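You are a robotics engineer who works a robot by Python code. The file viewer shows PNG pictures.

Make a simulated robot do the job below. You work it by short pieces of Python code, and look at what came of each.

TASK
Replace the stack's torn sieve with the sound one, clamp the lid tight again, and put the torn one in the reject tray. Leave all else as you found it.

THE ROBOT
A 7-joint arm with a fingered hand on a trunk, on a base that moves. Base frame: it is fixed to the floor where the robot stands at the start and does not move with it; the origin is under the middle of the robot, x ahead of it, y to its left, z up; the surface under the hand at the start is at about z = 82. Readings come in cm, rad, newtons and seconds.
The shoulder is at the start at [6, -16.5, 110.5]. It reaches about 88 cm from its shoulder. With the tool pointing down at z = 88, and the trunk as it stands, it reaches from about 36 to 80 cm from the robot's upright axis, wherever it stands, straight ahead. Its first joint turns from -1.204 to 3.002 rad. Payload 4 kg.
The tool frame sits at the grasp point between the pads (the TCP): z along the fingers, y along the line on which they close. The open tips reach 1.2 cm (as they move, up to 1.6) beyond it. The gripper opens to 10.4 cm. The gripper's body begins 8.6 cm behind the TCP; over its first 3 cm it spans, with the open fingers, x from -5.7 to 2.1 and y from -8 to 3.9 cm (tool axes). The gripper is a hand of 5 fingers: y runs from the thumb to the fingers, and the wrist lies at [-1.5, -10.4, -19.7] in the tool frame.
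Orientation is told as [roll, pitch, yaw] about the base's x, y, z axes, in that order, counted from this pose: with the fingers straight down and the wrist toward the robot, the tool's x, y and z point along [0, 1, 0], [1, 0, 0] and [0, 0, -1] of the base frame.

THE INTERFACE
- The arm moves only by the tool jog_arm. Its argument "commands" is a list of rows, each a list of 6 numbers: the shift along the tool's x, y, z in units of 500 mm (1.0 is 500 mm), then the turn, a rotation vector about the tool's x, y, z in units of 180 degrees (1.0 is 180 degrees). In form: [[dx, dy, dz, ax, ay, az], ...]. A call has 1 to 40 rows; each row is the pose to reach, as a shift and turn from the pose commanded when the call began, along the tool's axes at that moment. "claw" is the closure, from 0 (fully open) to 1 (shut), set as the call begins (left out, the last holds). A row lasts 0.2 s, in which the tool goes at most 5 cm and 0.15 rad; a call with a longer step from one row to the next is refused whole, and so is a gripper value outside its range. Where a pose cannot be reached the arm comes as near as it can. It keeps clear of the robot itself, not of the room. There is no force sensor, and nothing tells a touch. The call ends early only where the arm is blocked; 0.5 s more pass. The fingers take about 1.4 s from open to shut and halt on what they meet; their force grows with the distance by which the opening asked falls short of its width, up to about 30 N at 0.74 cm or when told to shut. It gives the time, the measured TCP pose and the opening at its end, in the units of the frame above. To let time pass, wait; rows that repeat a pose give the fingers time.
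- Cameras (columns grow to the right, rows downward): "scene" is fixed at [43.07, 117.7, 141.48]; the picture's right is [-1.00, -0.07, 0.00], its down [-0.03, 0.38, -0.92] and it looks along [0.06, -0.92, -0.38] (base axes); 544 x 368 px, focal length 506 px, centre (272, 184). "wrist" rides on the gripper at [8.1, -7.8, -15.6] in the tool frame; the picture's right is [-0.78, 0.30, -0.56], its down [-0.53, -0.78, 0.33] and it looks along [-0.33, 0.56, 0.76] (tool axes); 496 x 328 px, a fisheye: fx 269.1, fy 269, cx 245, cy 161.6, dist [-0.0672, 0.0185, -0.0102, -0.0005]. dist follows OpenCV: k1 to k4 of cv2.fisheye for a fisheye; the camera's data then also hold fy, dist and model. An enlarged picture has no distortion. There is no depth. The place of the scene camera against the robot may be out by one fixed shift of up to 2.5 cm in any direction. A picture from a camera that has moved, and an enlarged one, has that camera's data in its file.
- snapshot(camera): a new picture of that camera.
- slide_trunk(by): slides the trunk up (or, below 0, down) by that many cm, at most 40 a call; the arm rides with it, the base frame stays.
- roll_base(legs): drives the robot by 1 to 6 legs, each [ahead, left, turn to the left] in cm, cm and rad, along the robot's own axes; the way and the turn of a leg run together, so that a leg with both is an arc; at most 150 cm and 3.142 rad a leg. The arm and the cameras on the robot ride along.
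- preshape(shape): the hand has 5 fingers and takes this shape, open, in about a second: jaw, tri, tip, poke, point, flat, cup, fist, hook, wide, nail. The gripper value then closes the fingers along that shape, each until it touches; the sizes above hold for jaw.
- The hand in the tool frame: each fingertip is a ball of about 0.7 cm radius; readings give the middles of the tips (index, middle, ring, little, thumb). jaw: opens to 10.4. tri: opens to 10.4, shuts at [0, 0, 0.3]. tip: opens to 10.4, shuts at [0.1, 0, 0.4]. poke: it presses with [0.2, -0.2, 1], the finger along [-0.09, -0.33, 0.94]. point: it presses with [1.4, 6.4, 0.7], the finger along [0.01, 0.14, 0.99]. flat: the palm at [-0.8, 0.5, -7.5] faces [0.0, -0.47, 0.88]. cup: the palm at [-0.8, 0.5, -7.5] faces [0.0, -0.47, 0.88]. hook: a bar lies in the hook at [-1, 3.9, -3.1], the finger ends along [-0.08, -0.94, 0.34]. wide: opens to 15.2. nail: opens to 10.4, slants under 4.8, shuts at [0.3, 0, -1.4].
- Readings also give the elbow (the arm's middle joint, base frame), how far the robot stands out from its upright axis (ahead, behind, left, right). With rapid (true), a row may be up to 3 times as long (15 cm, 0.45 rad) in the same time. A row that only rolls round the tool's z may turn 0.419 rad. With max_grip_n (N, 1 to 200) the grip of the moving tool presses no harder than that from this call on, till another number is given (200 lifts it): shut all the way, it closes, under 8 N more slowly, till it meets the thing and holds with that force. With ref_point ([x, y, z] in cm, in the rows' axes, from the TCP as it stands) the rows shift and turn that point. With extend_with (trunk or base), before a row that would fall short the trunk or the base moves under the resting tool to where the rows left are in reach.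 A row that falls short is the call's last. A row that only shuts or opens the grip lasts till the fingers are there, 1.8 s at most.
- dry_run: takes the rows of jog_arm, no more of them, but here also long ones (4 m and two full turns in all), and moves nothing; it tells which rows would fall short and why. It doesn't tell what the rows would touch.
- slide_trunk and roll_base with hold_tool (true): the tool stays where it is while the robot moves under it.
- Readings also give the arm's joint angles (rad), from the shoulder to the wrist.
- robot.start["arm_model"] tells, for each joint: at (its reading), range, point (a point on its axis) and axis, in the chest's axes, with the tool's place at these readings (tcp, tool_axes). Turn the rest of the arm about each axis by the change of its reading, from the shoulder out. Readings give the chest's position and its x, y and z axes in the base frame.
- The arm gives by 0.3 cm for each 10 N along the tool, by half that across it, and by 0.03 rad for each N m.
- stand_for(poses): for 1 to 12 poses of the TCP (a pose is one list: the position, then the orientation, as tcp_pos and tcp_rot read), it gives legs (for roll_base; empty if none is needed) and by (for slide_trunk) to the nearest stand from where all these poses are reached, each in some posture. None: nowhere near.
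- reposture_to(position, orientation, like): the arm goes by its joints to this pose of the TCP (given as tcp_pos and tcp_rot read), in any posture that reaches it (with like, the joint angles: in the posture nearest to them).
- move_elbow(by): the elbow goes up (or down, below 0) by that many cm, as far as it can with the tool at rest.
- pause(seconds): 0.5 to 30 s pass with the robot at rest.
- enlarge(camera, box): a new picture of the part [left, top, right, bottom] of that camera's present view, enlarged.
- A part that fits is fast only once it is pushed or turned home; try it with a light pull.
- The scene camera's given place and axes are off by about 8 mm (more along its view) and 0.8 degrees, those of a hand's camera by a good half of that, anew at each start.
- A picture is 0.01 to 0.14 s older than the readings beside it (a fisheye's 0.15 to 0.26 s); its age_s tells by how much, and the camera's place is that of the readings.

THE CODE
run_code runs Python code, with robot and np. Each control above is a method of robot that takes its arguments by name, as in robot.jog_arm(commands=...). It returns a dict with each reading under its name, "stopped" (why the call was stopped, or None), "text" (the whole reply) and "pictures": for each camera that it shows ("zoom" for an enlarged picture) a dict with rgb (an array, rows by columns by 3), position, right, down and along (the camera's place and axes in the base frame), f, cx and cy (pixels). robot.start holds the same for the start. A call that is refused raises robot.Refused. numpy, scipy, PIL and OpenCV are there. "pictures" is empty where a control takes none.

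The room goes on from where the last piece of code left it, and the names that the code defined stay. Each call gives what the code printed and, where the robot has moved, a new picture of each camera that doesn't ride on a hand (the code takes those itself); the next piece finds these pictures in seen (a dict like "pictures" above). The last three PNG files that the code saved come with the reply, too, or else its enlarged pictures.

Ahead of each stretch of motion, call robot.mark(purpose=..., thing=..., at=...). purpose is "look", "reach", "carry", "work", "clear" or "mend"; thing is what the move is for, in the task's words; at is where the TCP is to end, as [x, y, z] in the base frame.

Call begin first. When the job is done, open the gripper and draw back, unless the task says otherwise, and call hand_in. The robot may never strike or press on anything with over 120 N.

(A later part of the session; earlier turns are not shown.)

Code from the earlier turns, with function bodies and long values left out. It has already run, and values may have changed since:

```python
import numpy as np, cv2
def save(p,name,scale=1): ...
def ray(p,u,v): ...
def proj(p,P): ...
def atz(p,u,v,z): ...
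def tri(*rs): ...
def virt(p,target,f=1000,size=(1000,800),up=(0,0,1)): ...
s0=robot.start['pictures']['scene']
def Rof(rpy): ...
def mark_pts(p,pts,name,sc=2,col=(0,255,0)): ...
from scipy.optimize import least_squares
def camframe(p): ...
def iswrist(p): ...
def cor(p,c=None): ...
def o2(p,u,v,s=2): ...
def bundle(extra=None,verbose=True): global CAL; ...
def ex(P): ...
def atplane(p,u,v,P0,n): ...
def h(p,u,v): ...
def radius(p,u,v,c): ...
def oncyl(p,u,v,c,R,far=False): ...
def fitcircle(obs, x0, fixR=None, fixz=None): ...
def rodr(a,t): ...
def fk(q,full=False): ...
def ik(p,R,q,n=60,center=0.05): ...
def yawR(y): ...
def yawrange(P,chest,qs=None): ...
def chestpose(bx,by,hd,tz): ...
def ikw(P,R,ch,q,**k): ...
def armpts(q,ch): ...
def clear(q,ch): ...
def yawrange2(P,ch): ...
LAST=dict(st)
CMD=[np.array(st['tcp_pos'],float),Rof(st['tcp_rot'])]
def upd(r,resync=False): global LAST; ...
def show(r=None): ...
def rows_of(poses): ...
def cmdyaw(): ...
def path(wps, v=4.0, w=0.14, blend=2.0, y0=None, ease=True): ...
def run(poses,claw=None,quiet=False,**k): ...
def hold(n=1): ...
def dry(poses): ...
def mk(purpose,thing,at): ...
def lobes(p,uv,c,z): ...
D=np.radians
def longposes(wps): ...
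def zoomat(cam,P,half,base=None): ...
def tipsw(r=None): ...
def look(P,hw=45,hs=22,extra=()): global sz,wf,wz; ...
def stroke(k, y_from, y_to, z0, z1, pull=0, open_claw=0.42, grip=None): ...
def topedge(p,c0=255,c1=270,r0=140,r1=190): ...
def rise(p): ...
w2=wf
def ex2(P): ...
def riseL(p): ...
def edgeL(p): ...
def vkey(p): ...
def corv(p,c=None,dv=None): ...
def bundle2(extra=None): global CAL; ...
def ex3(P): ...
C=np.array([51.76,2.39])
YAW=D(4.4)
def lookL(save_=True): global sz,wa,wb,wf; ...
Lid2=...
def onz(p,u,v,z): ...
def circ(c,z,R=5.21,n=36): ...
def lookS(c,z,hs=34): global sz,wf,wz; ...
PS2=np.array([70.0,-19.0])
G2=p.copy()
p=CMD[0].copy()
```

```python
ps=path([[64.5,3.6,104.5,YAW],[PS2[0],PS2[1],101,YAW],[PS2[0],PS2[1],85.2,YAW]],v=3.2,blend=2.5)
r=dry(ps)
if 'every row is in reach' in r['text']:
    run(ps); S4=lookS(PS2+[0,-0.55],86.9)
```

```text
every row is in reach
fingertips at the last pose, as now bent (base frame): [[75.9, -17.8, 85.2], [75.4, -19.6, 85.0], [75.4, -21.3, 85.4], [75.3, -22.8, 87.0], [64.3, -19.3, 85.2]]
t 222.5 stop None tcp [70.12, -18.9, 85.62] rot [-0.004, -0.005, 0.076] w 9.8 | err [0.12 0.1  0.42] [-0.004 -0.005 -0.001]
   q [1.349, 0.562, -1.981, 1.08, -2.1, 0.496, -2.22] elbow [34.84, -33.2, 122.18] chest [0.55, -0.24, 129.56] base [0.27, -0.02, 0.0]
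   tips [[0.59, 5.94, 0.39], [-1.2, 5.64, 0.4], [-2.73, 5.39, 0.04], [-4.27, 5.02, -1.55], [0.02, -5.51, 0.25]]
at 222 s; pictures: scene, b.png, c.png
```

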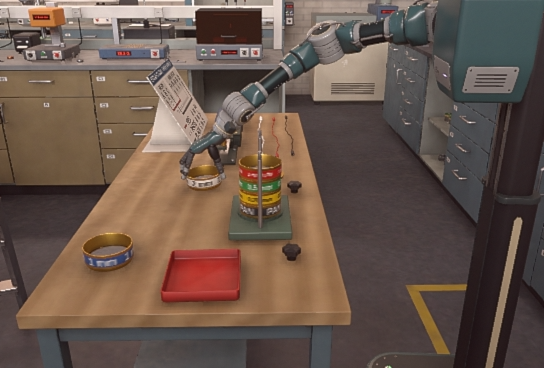

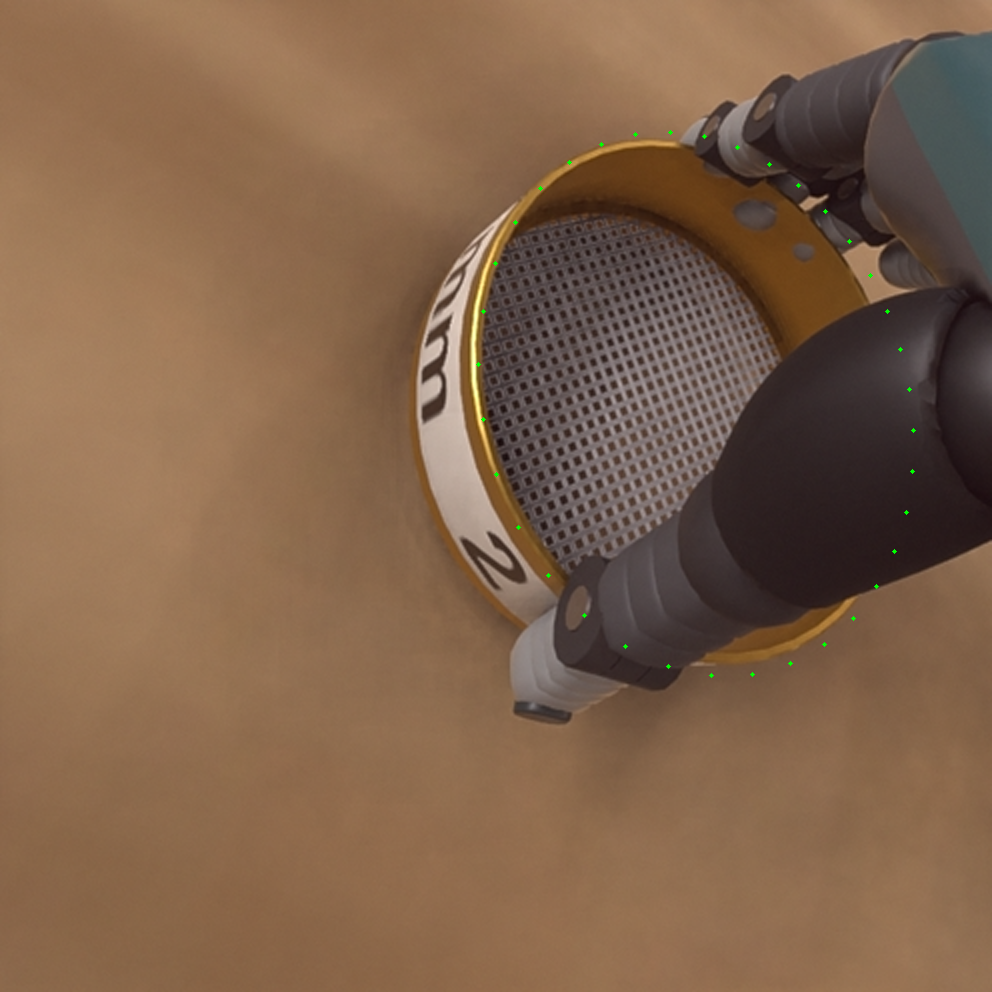

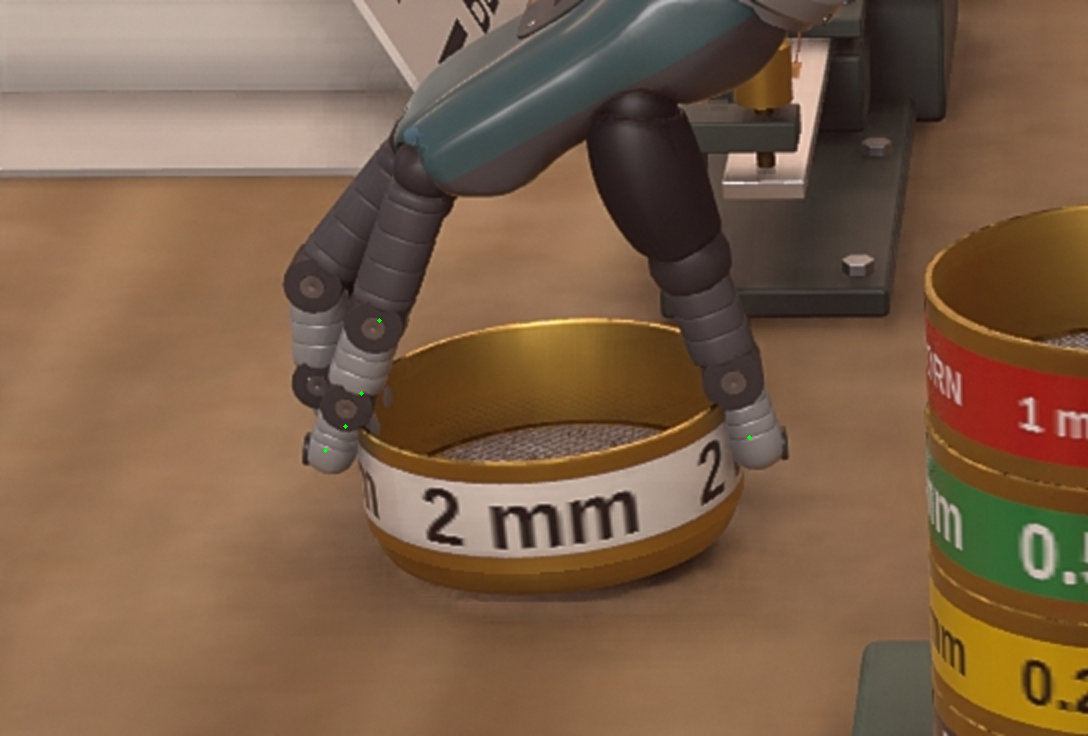

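```python
def fitrim(obs,x0,R=5.21):
    # tilted circle fit; obs (pic,u,v) 2x px
    def res(x):
        n=np.array([x[3],x[4],1.0]);n/=np.linalg.norm(n);out=[]
        for p,u_,v_ in obs:
            o,d=h(p,u_,v_);P=o+d*((x[:3]-o)@n)/(d@n); out.append((np.linalg.norm(P-x[:3])-R)*np.sqrt(abs(d@n)))
        return np.array(out+[x[3]*0.3,x[4]*0.3])
    s=least_squares(res,np.array([*x0,0,0],float)); return s.x.round(3),np.abs(s.fun).max().round(2)
print(fitrim([(S4['wz'],a,b) for a,b in [(650,141),(590,152),(540,185),(500,240),(476,310),(471,380),(480,440),(505,510),(540,565),(740,664),(800,648),(850,605),(860,285),(830,235)]]+[(S4['sz'],a,b) for a,b in [(420,347),(500,324),(580,319),(660,323),(400,452),(480,465),(560,463),(650,443),(710,415)]],[70,-19.5,86.9]))
run(path([[*PS2,84.4,YAW]],v=0.5,ease=False))
S5=lookS(PS2+[0,-0.55],86.1)
```

```text
(array([ 70.136, -19.546,  86.516,   0.039,   0.031]), np.float64(0.07))
t 223.3 stop None tcp [70.06, -18.88, 85.05] rot [-0.003, -0.013, 0.075] w 9.68 | err [0.06 0.12 0.65] [-0.002 -0.013 -0.002]
   q [1.335, 0.555, -1.979, 1.065, -2.119, 0.483, -2.204] elbow [34.74, -32.77, 121.49] chest [0.38, -0.32, 129.41] base [0.27, -0.02, 0.0]
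   tips [[0.59, 5.94, 0.39], [-1.27, 5.53, 0.27], [-2.84, 5.39, 0.09], [-4.27, 5.02, -1.55], [0.02, -5.51, 0.25]]
at 223 s; pictures: scene, b.png, c.png
```

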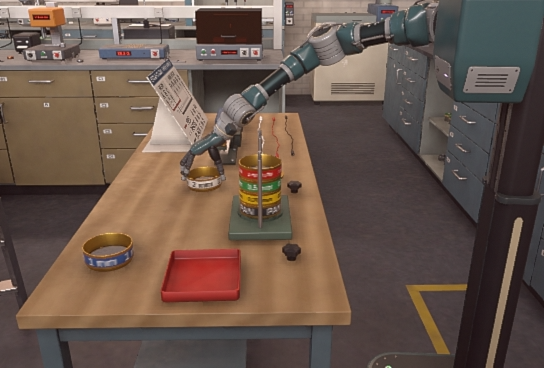

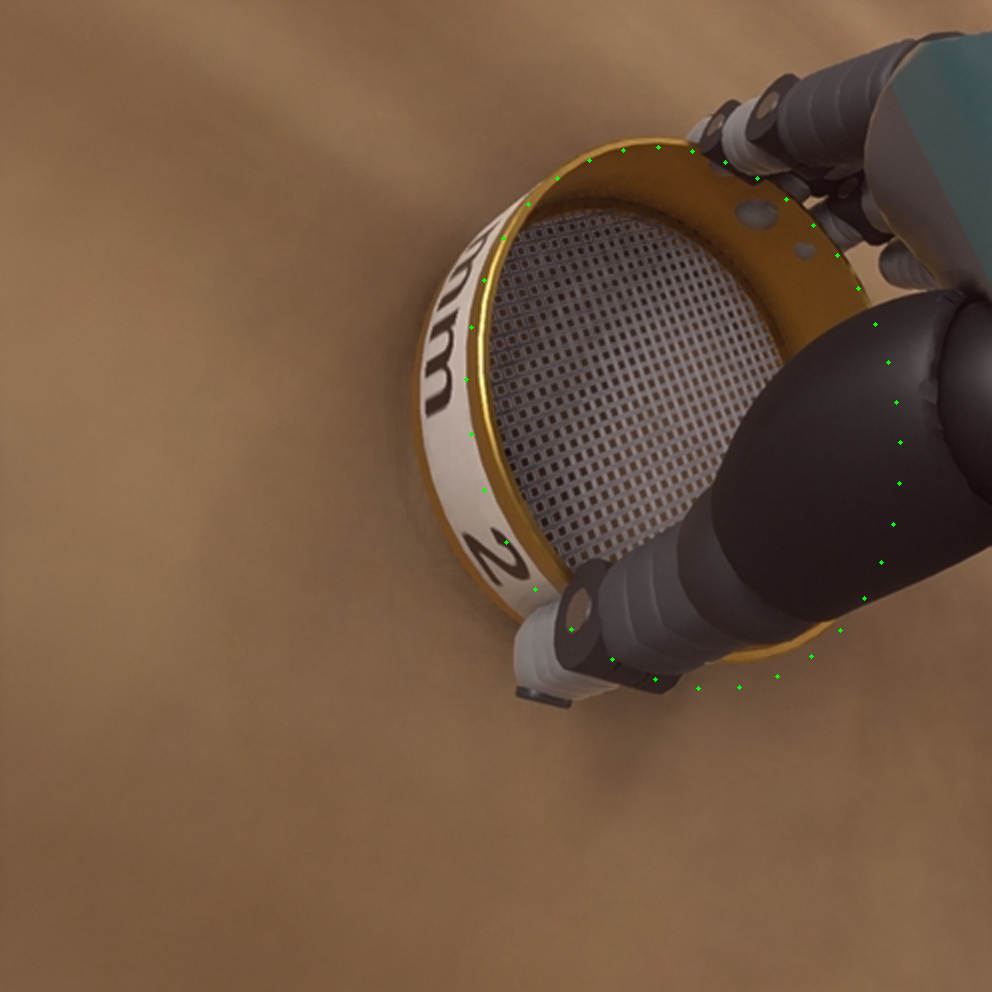

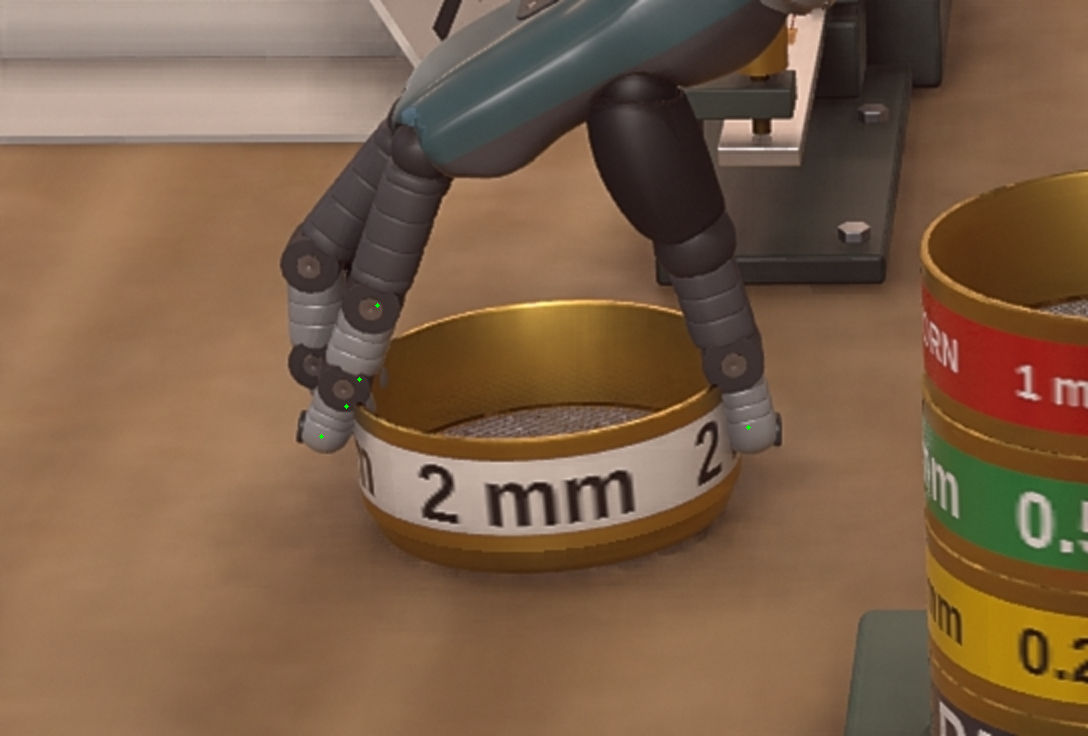

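```python
mk('clear','2 mm sieve',[*PS2,92])
run([(np.array([*PS2,84.75]),CMD[1].copy())],claw=0.04,quiet=True)
mk('reach','torn sieve',[G2[0],G2[1],96.35])
ps=path([[*PS2,96,YAW],[66,-10,107.5,YAW],[G2[0],G2[1],107.5,YAW],[G2[0],G2[1],101.5,YAW]],v=4.2,blend=2.0)
run(ps)
T0_=lookS(C,98.17); y17=zoomat('scene',[*PS2,85],25); mark_pts(cor(y17),circ(PS2+[0.1,-0.55],86.2),'a.png')
```

```text
t 228.1 stop None tcp [51.65, 3.06, 101.65] rot [-0.003, -0.003, 0.076] w 14.69 | err [0.13 0.22 0.15] [-0.003 -0.003 -0.001]
   q [1.682, 0.431, -1.951, 1.97, -2.3, 1.23, -1.452] elbow [37.67, -29.16, 132.15] chest [0.42, -0.28, 129.57] base [0.27, -0.02, 0.0]
   tips [[0.55, 7.93, -1.21], [-1.03, 8.02, -1.07], [-2.81, 8.09, -1.4], [-4.47, 7.52, -3.48], [0.07, -8.12, -1.26]]
at 228 s; pictures: scene, b.png, c.png, a.png
```

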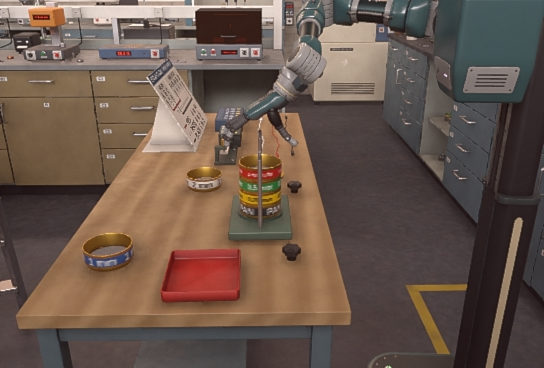

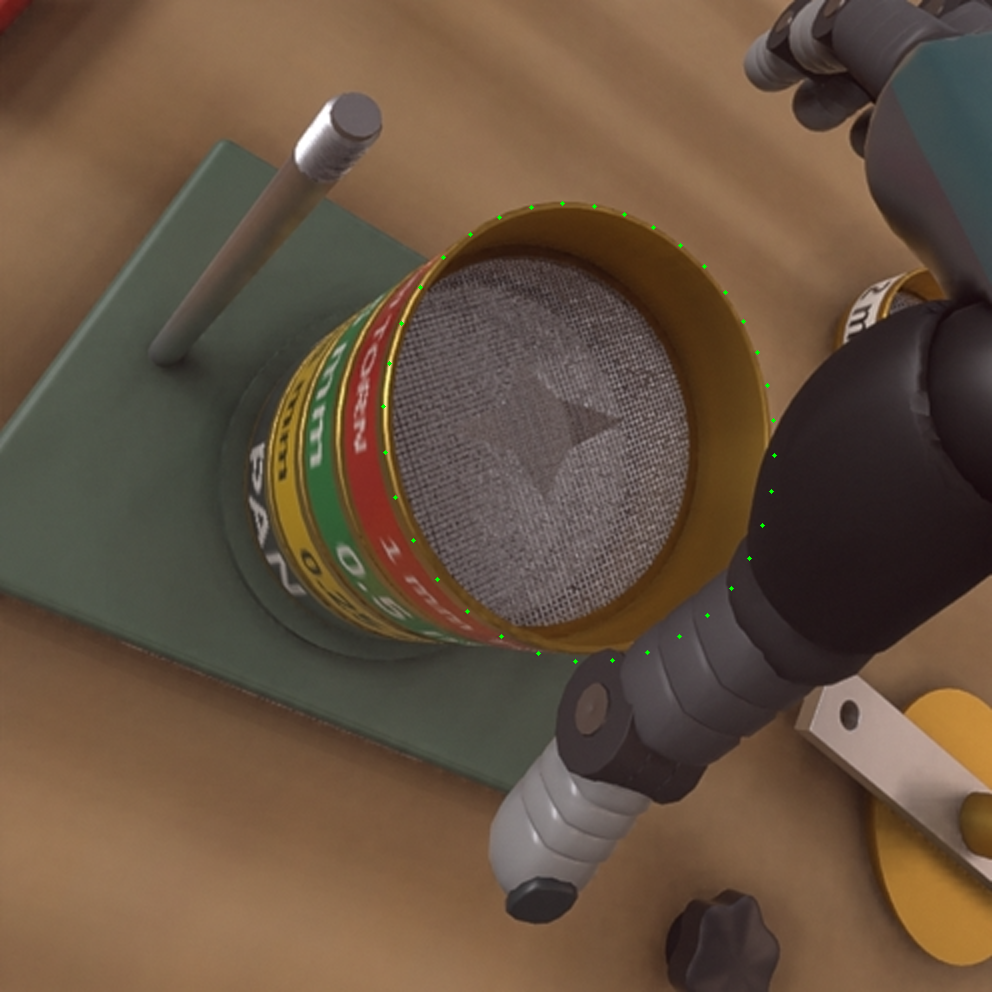

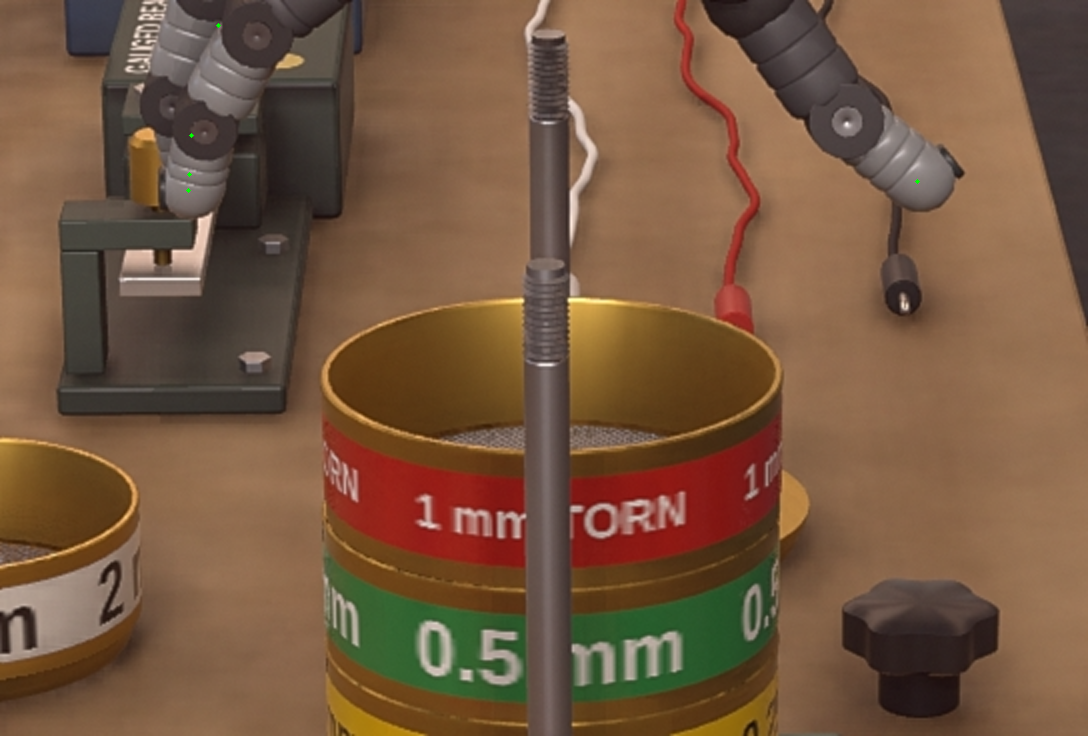

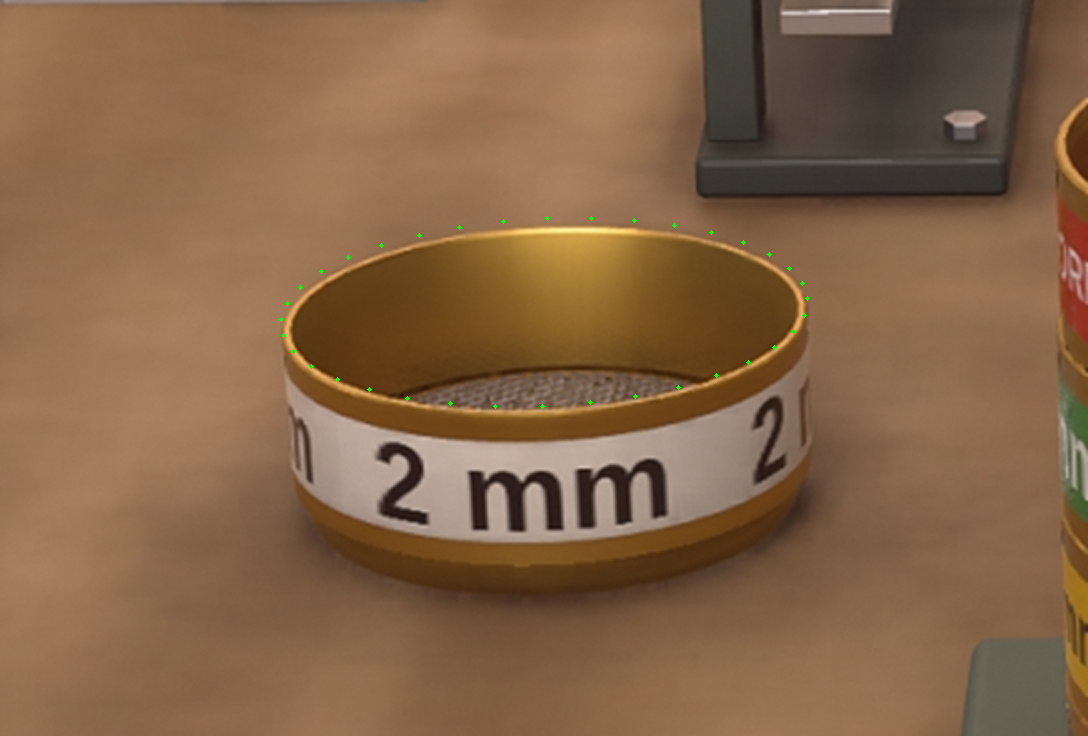

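```python
GT=np.array([G2[0]+0.05,G2[1]-0.05])
run(path([[*GT,96.3,YAW]],v=2.5),claw=0.08)
run(hold(1),claw=1.0,max_grip_n=11)
T1=lookS(C,98.17); save(T1['wz'],'a.png',2)
mk('carry','torn sieve',[61,30,85.2])
p=CMD[0].copy()
run([(p+[0,0,dz],CMD[1].copy()) for dz in (0.3,0.9,1.8,2.7,3.2)])
T2=lookS(C,101.37)
```

```text
t 229.4 stop None tcp [51.56, 2.85, 96.25] rot [-0.003, -0.003, 0.076] w 14.23 | err [-0.01  0.06 -0.05] [-0.003 -0.003 -0.001]
   q [1.581, 0.408, -2.004, 1.92, -2.424, 1.194, -1.401] elbow [37.93, -28.5, 129.2] chest [0.43, -0.27, 129.57] base [0.27, -0.02, 0.0]
   tips [[0.65, 7.52, -0.89], [-1.07, 7.71, -0.83], [-2.81, 7.67, -1.16], [-4.46, 7.34, -3.33], [0.0, -7.53, -0.75]]
t 232.0 stop None tcp [51.63, 3.01, 96.52] rot [-0.002, 0.0, 0.078] w 9.95 | err [0.06 0.22 0.22] [-0.002 -0.     0.001]
   q [1.585, 0.41, -2.0, 1.918, -2.414, 1.19, -1.408] elbow [37.53, -28.29, 129.05] chest [0.31, -0.29, 129.58] base [0.27, -0.02, 0.0]
   tips [[0.58, 6.02, 0.11], [-1.18, 5.67, 0.37], [-2.85, 5.56, 0.06], [-4.19, 5.09, -1.59], [0.02, -5.38, 0.3]]
t 233.4 stop None tcp [51.64, 2.83, 99.56] rot [-0.003, -0.004, 0.076] w 10.06 | err [0.07 0.04 0.06] [-0.003 -0.004 -0.001]
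   q [1.642, 0.428, -1.969, 1.958, -2.351, 1.22, -1.433] elbow [37.63, -28.77, 130.93] chest [0.44, -0.23, 129.53] base [0.27, -0.02, 0.0]
   tips [[0.68, 5.72, 0.14], [-1.18, 5.67, 0.37], [-2.77, 5.45, 0.06], [-4.19, 5.09, -1.59], [0.12, -5.52, 0.33]]
at 233 s; pictures: scene, a.png, b.png, c.png
```

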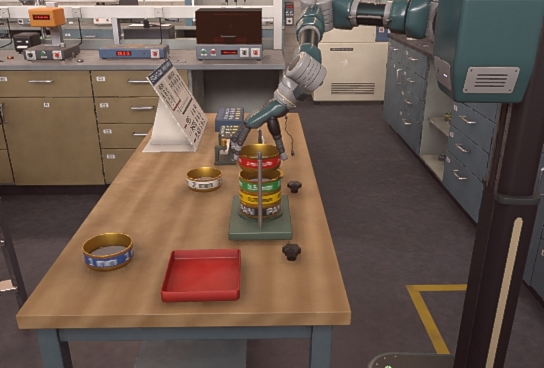

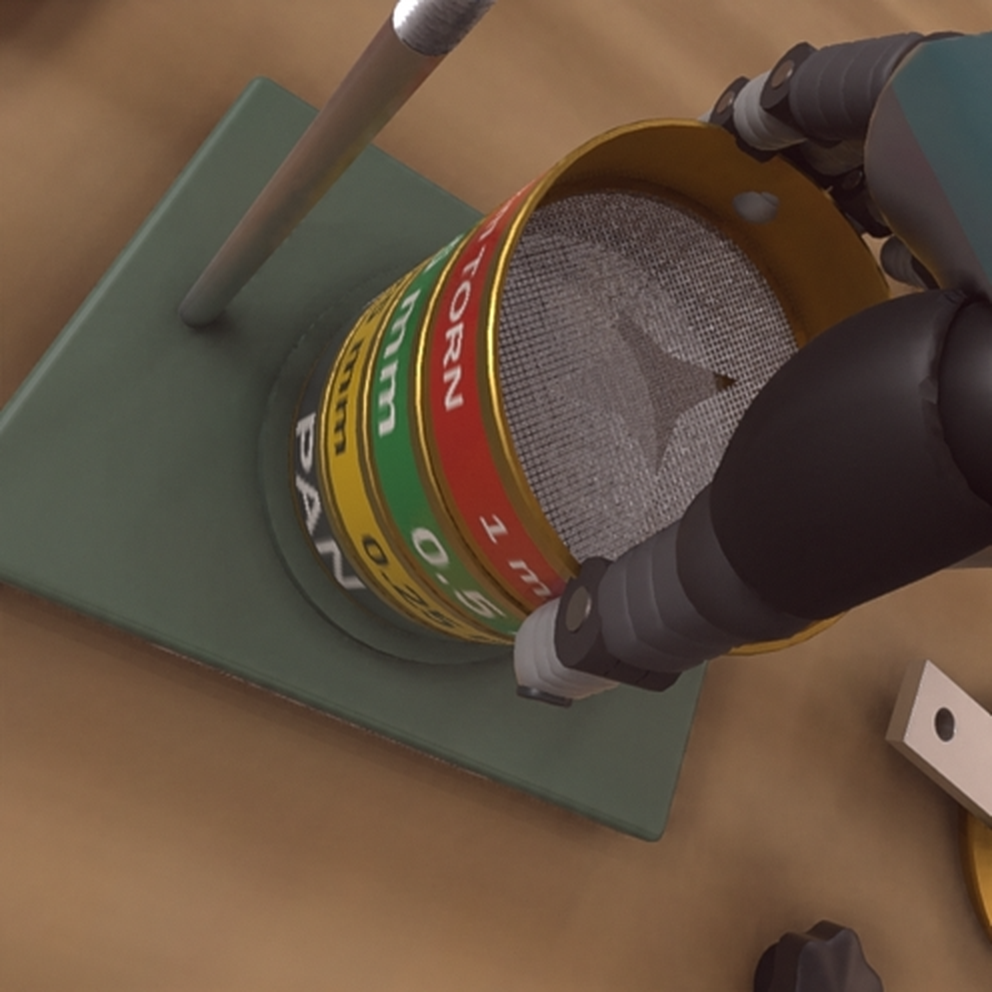

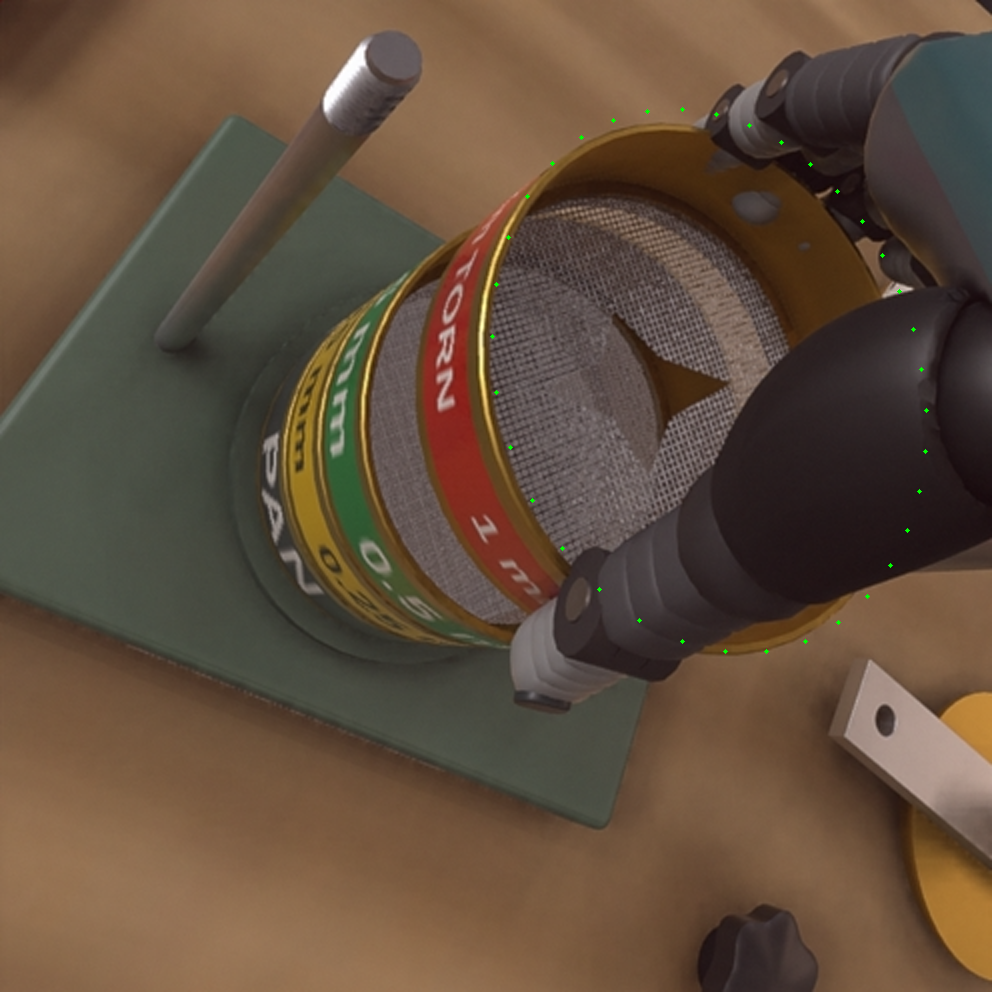

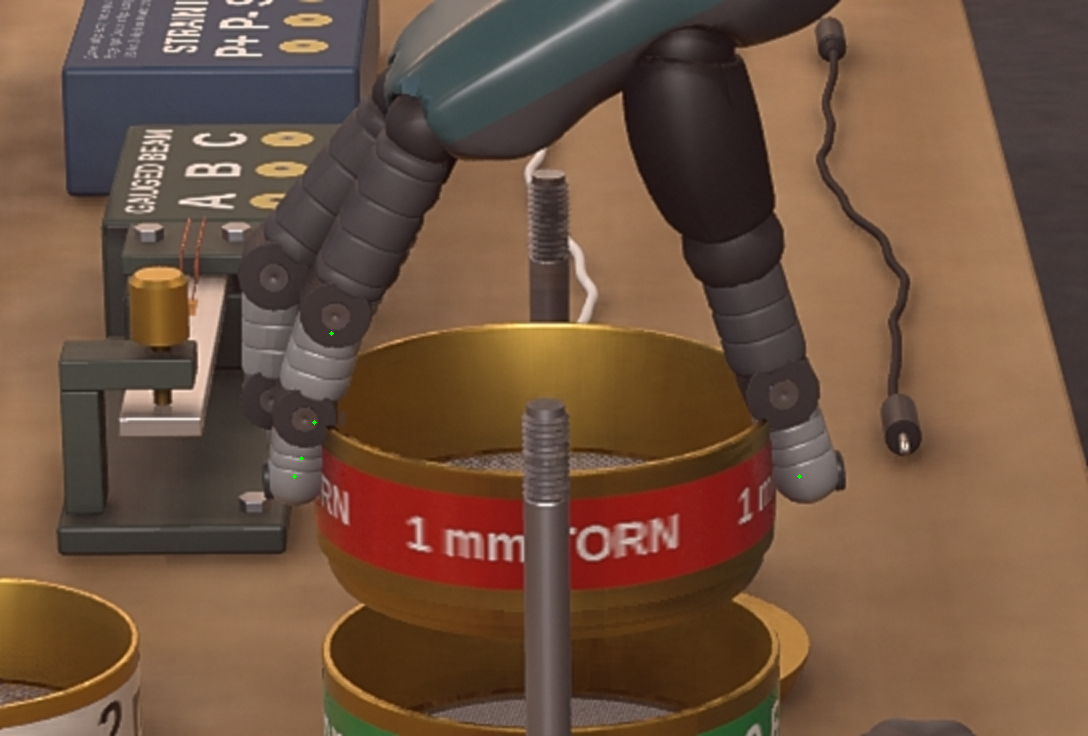

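```python
fp=[[x,y,z] for z in (0,) for x in np.arange(-24,32,4) for y in (24,54)]+[[31,y,0] for y in np.arange(4,55,4)]
mark_pts(cor(w2),fp,'a.png'); mark_pts(cor(T2['wf']),fp,'b.png'); mark_pts(cor(Lid2['wf']),fp,'c.png')
print([atplane(cor(s0),u_,345,[0,36.5,0],[0,1,0]).round(1) for u_ in (311,331)])
```

```text
[array([39. , 36.5, 72. ]), array([35. , 36.5, 72.2])]
at 233 s; pictures: a.png, b.png, c.png
```

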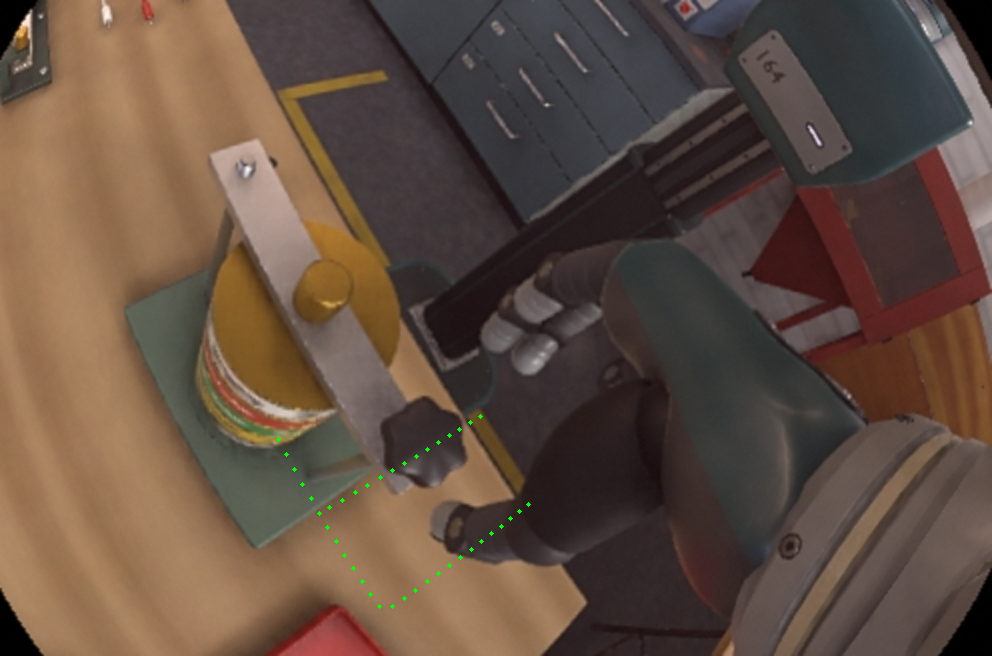

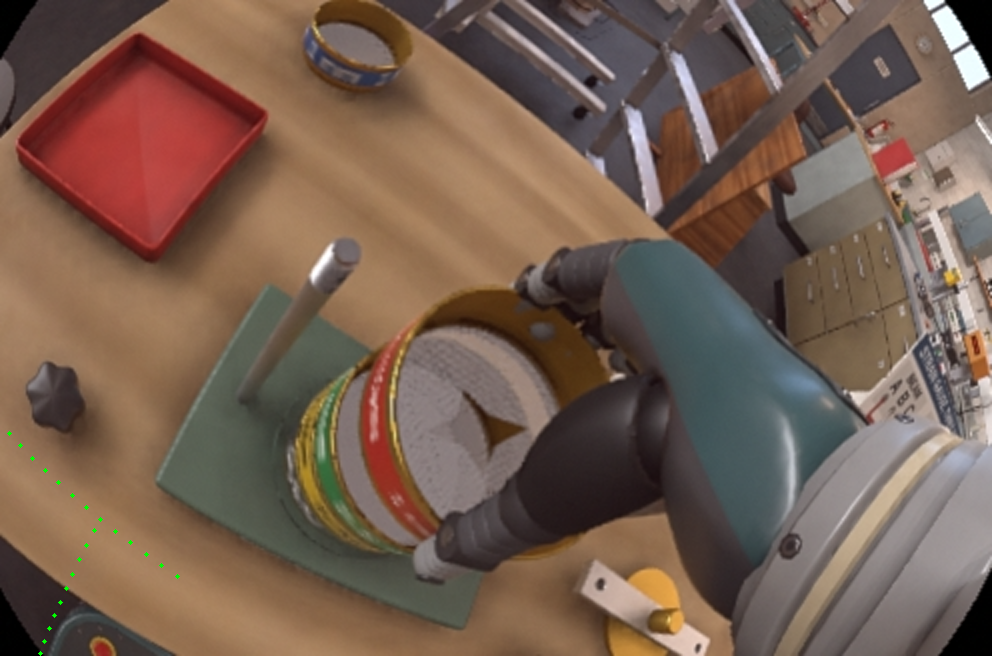

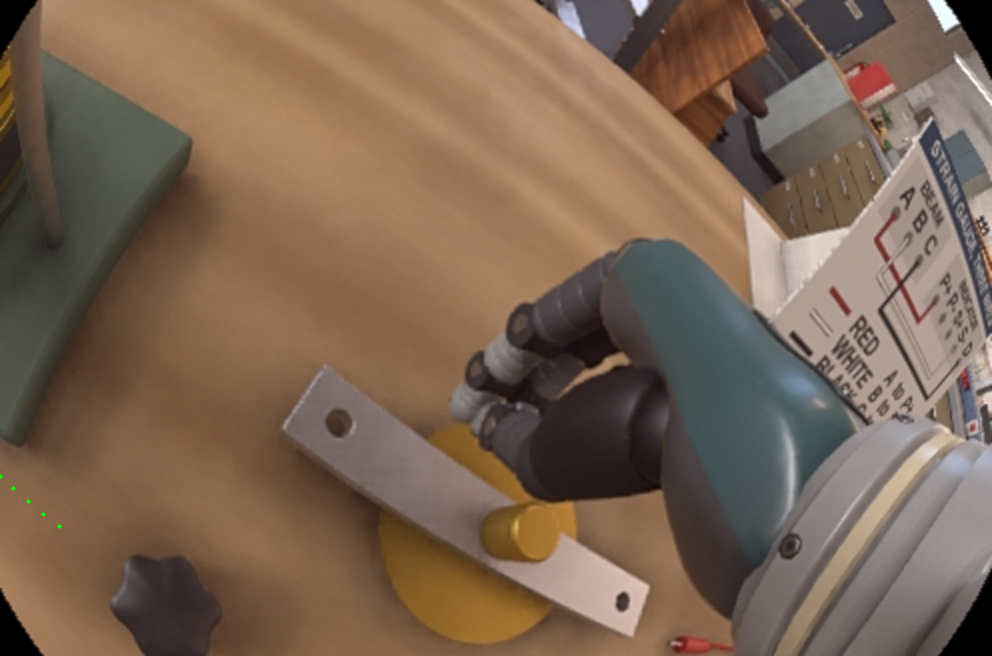

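```python
p=CMD[0].copy()
run(path([[p[0],p[1],108.5,YAW]],v=3.2))
T3=lookS(C,110.3)
if LAST['grip_width']>9:
    r=upd(robot.roll_base(legs=[[6.5,28.0,0.0]]),True); show(); print(r['text'][:300])
    T4=lookS(CMD[0][:2]+[0.1,-0.5],110.3); save(T3['wz'],'a.png',2)
```

```text
t 234.8 stop None tcp [51.47, 2.8, 108.77] rot [-0.003, -0.004, 0.076] w 10.06 | err [-0.1   0.01  0.27] [-0.003 -0.004 -0.001]
   q [1.812, 0.461, -1.869, 2.007, -2.128, 1.279, -1.531] elbow [36.51, -29.93, 136.52] chest [0.42, -0.23, 129.57] base [0.27, -0.02, 0.0]
   tips [[0.68, 5.72, 0.14], [-1.18, 5.67, 0.37], [-2.77, 5.45, 0.06], [-4.19, 5.09, -1.59], [0.12, -5.52, 0.33]]
t 237.3 stop None tcp [57.83, 31.67, 108.65] rot [-0.005, -0.003, 0.082] w 10.07 | err [0. 0. 0.] [0. 0. 0.]
   q [1.812, 0.461, -1.869, 2.005, -2.128, 1.279, -1.531] elbow [43.05, -1.42, 136.3] chest [6.72, 28.29, 129.6] base [6.31, 28.27, 0.009]
   tips [[0.67, 5.79, 0.22], [-1.19, 5.77, 0.41], [-2.77, 5.45, 0.06], [-4.19, 5.09, -1.59], [0.02, -5.41, 0.33]]
clock: 237.3
tcp_pos: [57.83, 31.67, 108.65]
tcp_rot: [-0.005, -0.003, 0.082]
grip_width: 10.07
shape: wide
fingertips: [[0.67, 5.79, 0.22], [-1.19, 5.77, 0.41], [-2.77, 5.45, 0.06], [-4.19, 5.09, -1.59], [0.02, -5.41, 0.33]]
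joint angles: [1.812, 0.461, -1.869, 2.005, -2.128, 1.279, -1.531]
elbow:
at 237 s; pictures: scene, b.png, c.png, a.png
```

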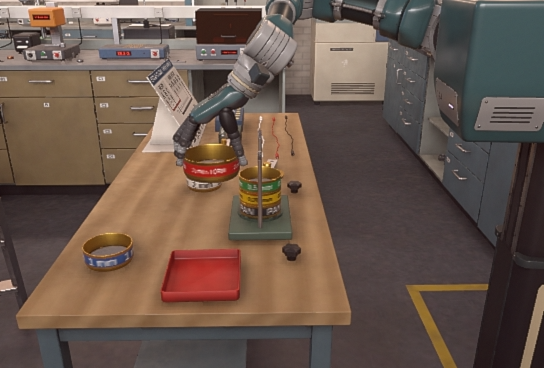

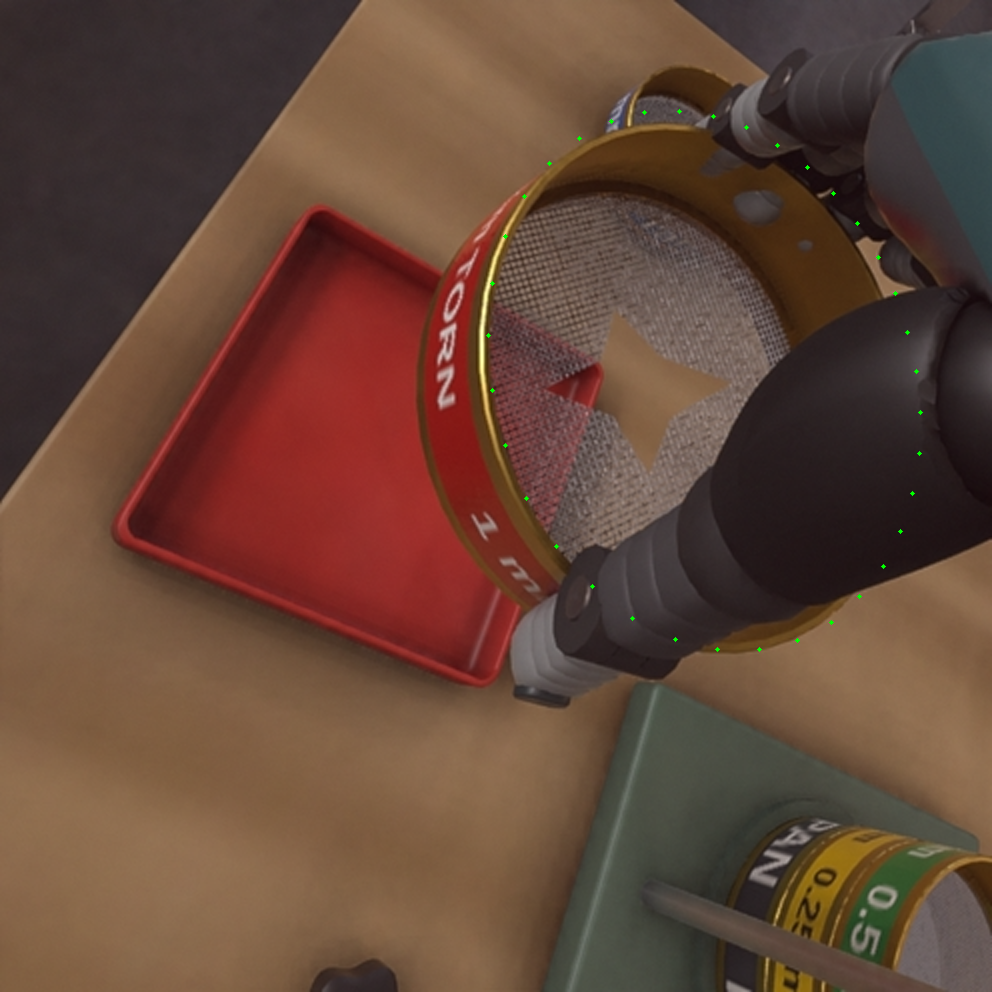

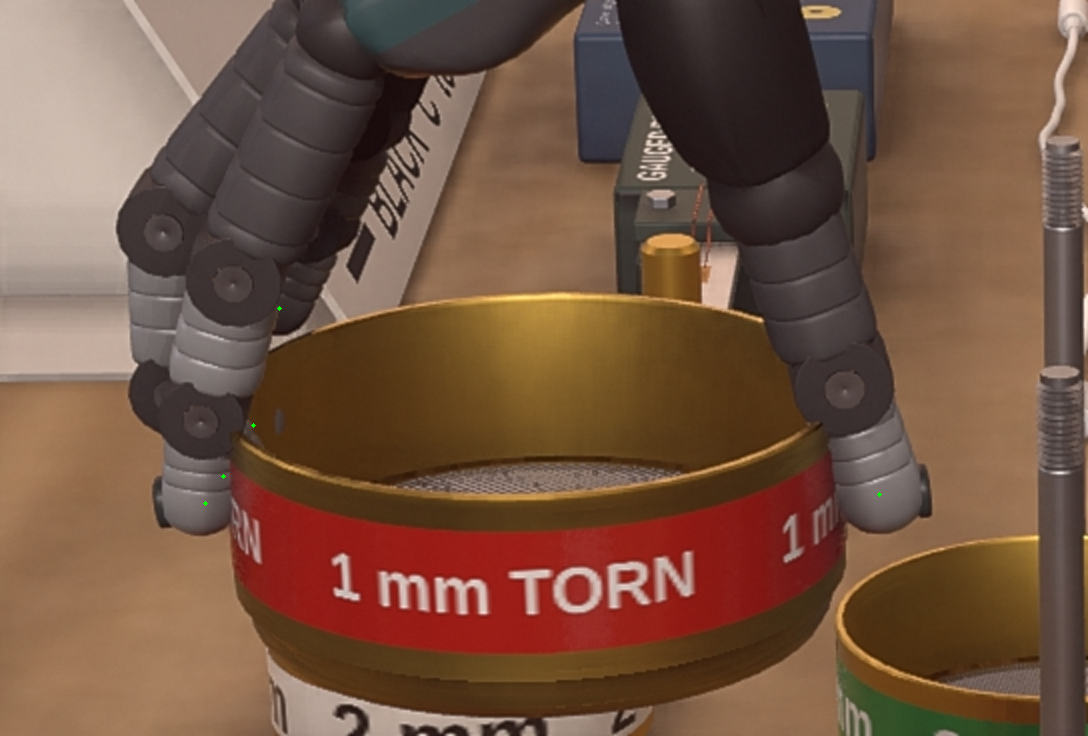

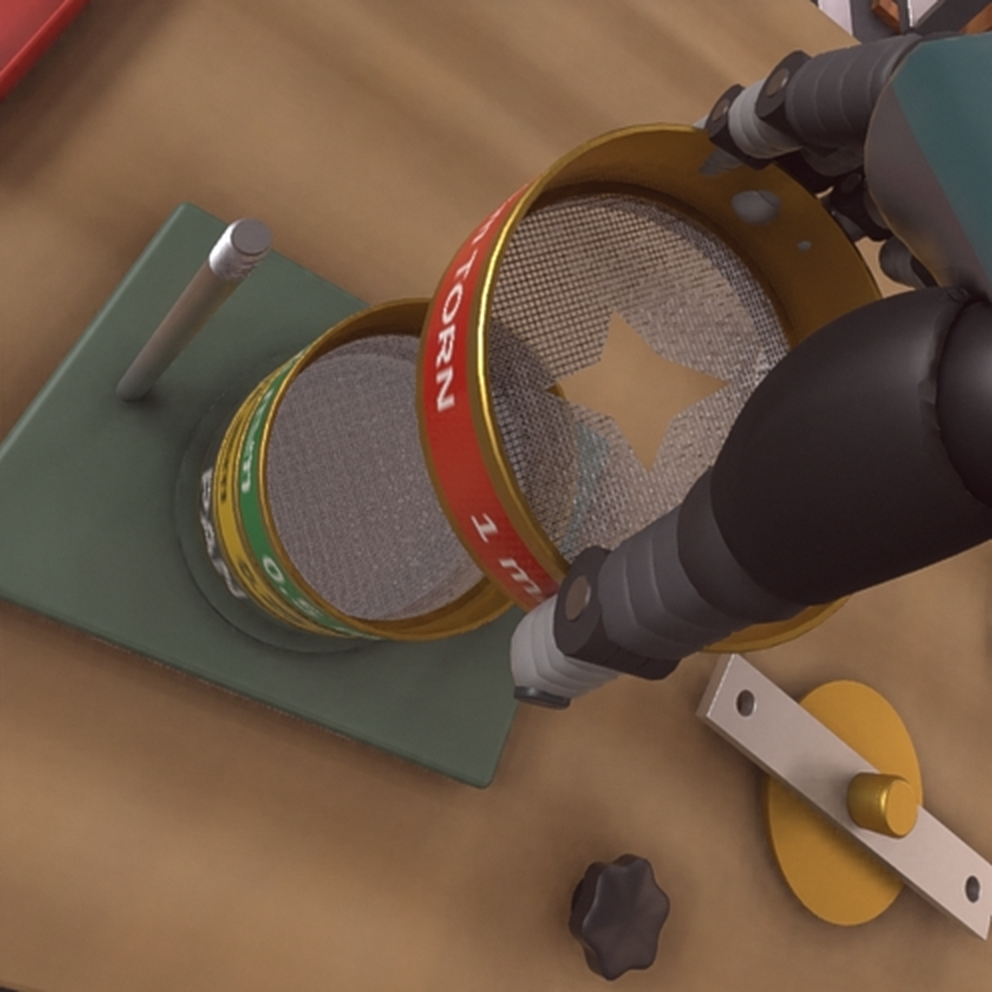

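```python
tc=np.array([onz(T4['wz'],a,b,84.6) for a,b in [(315,203),(110,535),(488,688),(604,368)]]); print(tc.round(2),tc.mean(0))
TC=tc.mean(0)[:2]; YT=D(-15)
def tcp_for(c,yaw,off=(-0.45,0.15)):
    R=yawR(yaw); return np.array(c[:2])-(R[:2,0]*off[0]+R[:2,1]*off[1])
PT_=tcp_for(TC,YT)
ps=path([[*PT_,99,YT],[*PT_,85.6,YT]],v=3.5,blend=3)
r=dry(ps)
if 'every row is in reach' in r['text']:
    run(ps); T5=lookS(TC,87.1)
```

```text
[[67.33 38.49 84.6 ]
 [52.71 37.05 84.6 ]
 [54.42 21.5  84.6 ]
 [69.02 22.95 84.6 ]] [60.87052128 29.99752905 84.6       ]
every row is in reach
fingertips at the last pose, as now bent (base frame): [[66.5, 29.5, 85.4], [66.0, 27.8, 85.2], [65.4, 26.3, 85.6], [64.6, 25.0, 87.2], [55.6, 31.9, 85.3]]
t 239.6 stop None tcp [60.64, 30.46, 85.52] rot [0.004, -0.001, -0.26] w 9.95 | err [-0.2  -0.01 -0.08] [ 0.004 -0.002  0.002]
   q [1.375, 0.267, -2.073, 1.602, -2.501, 1.23, -1.119] elbow [44.86, 4.88, 122.01] chest [6.73, 28.29, 129.6] base [6.31, 28.29, 0.008]
   tips [[0.71, 5.7, 0.24], [-1.09, 5.6, 0.37], [-2.77, 5.45, 0.06], [-4.19, 5.09, -1.59], [0.05, -5.38, 0.21]]
at 240 s; pictures: scene, b.png, c.png
```

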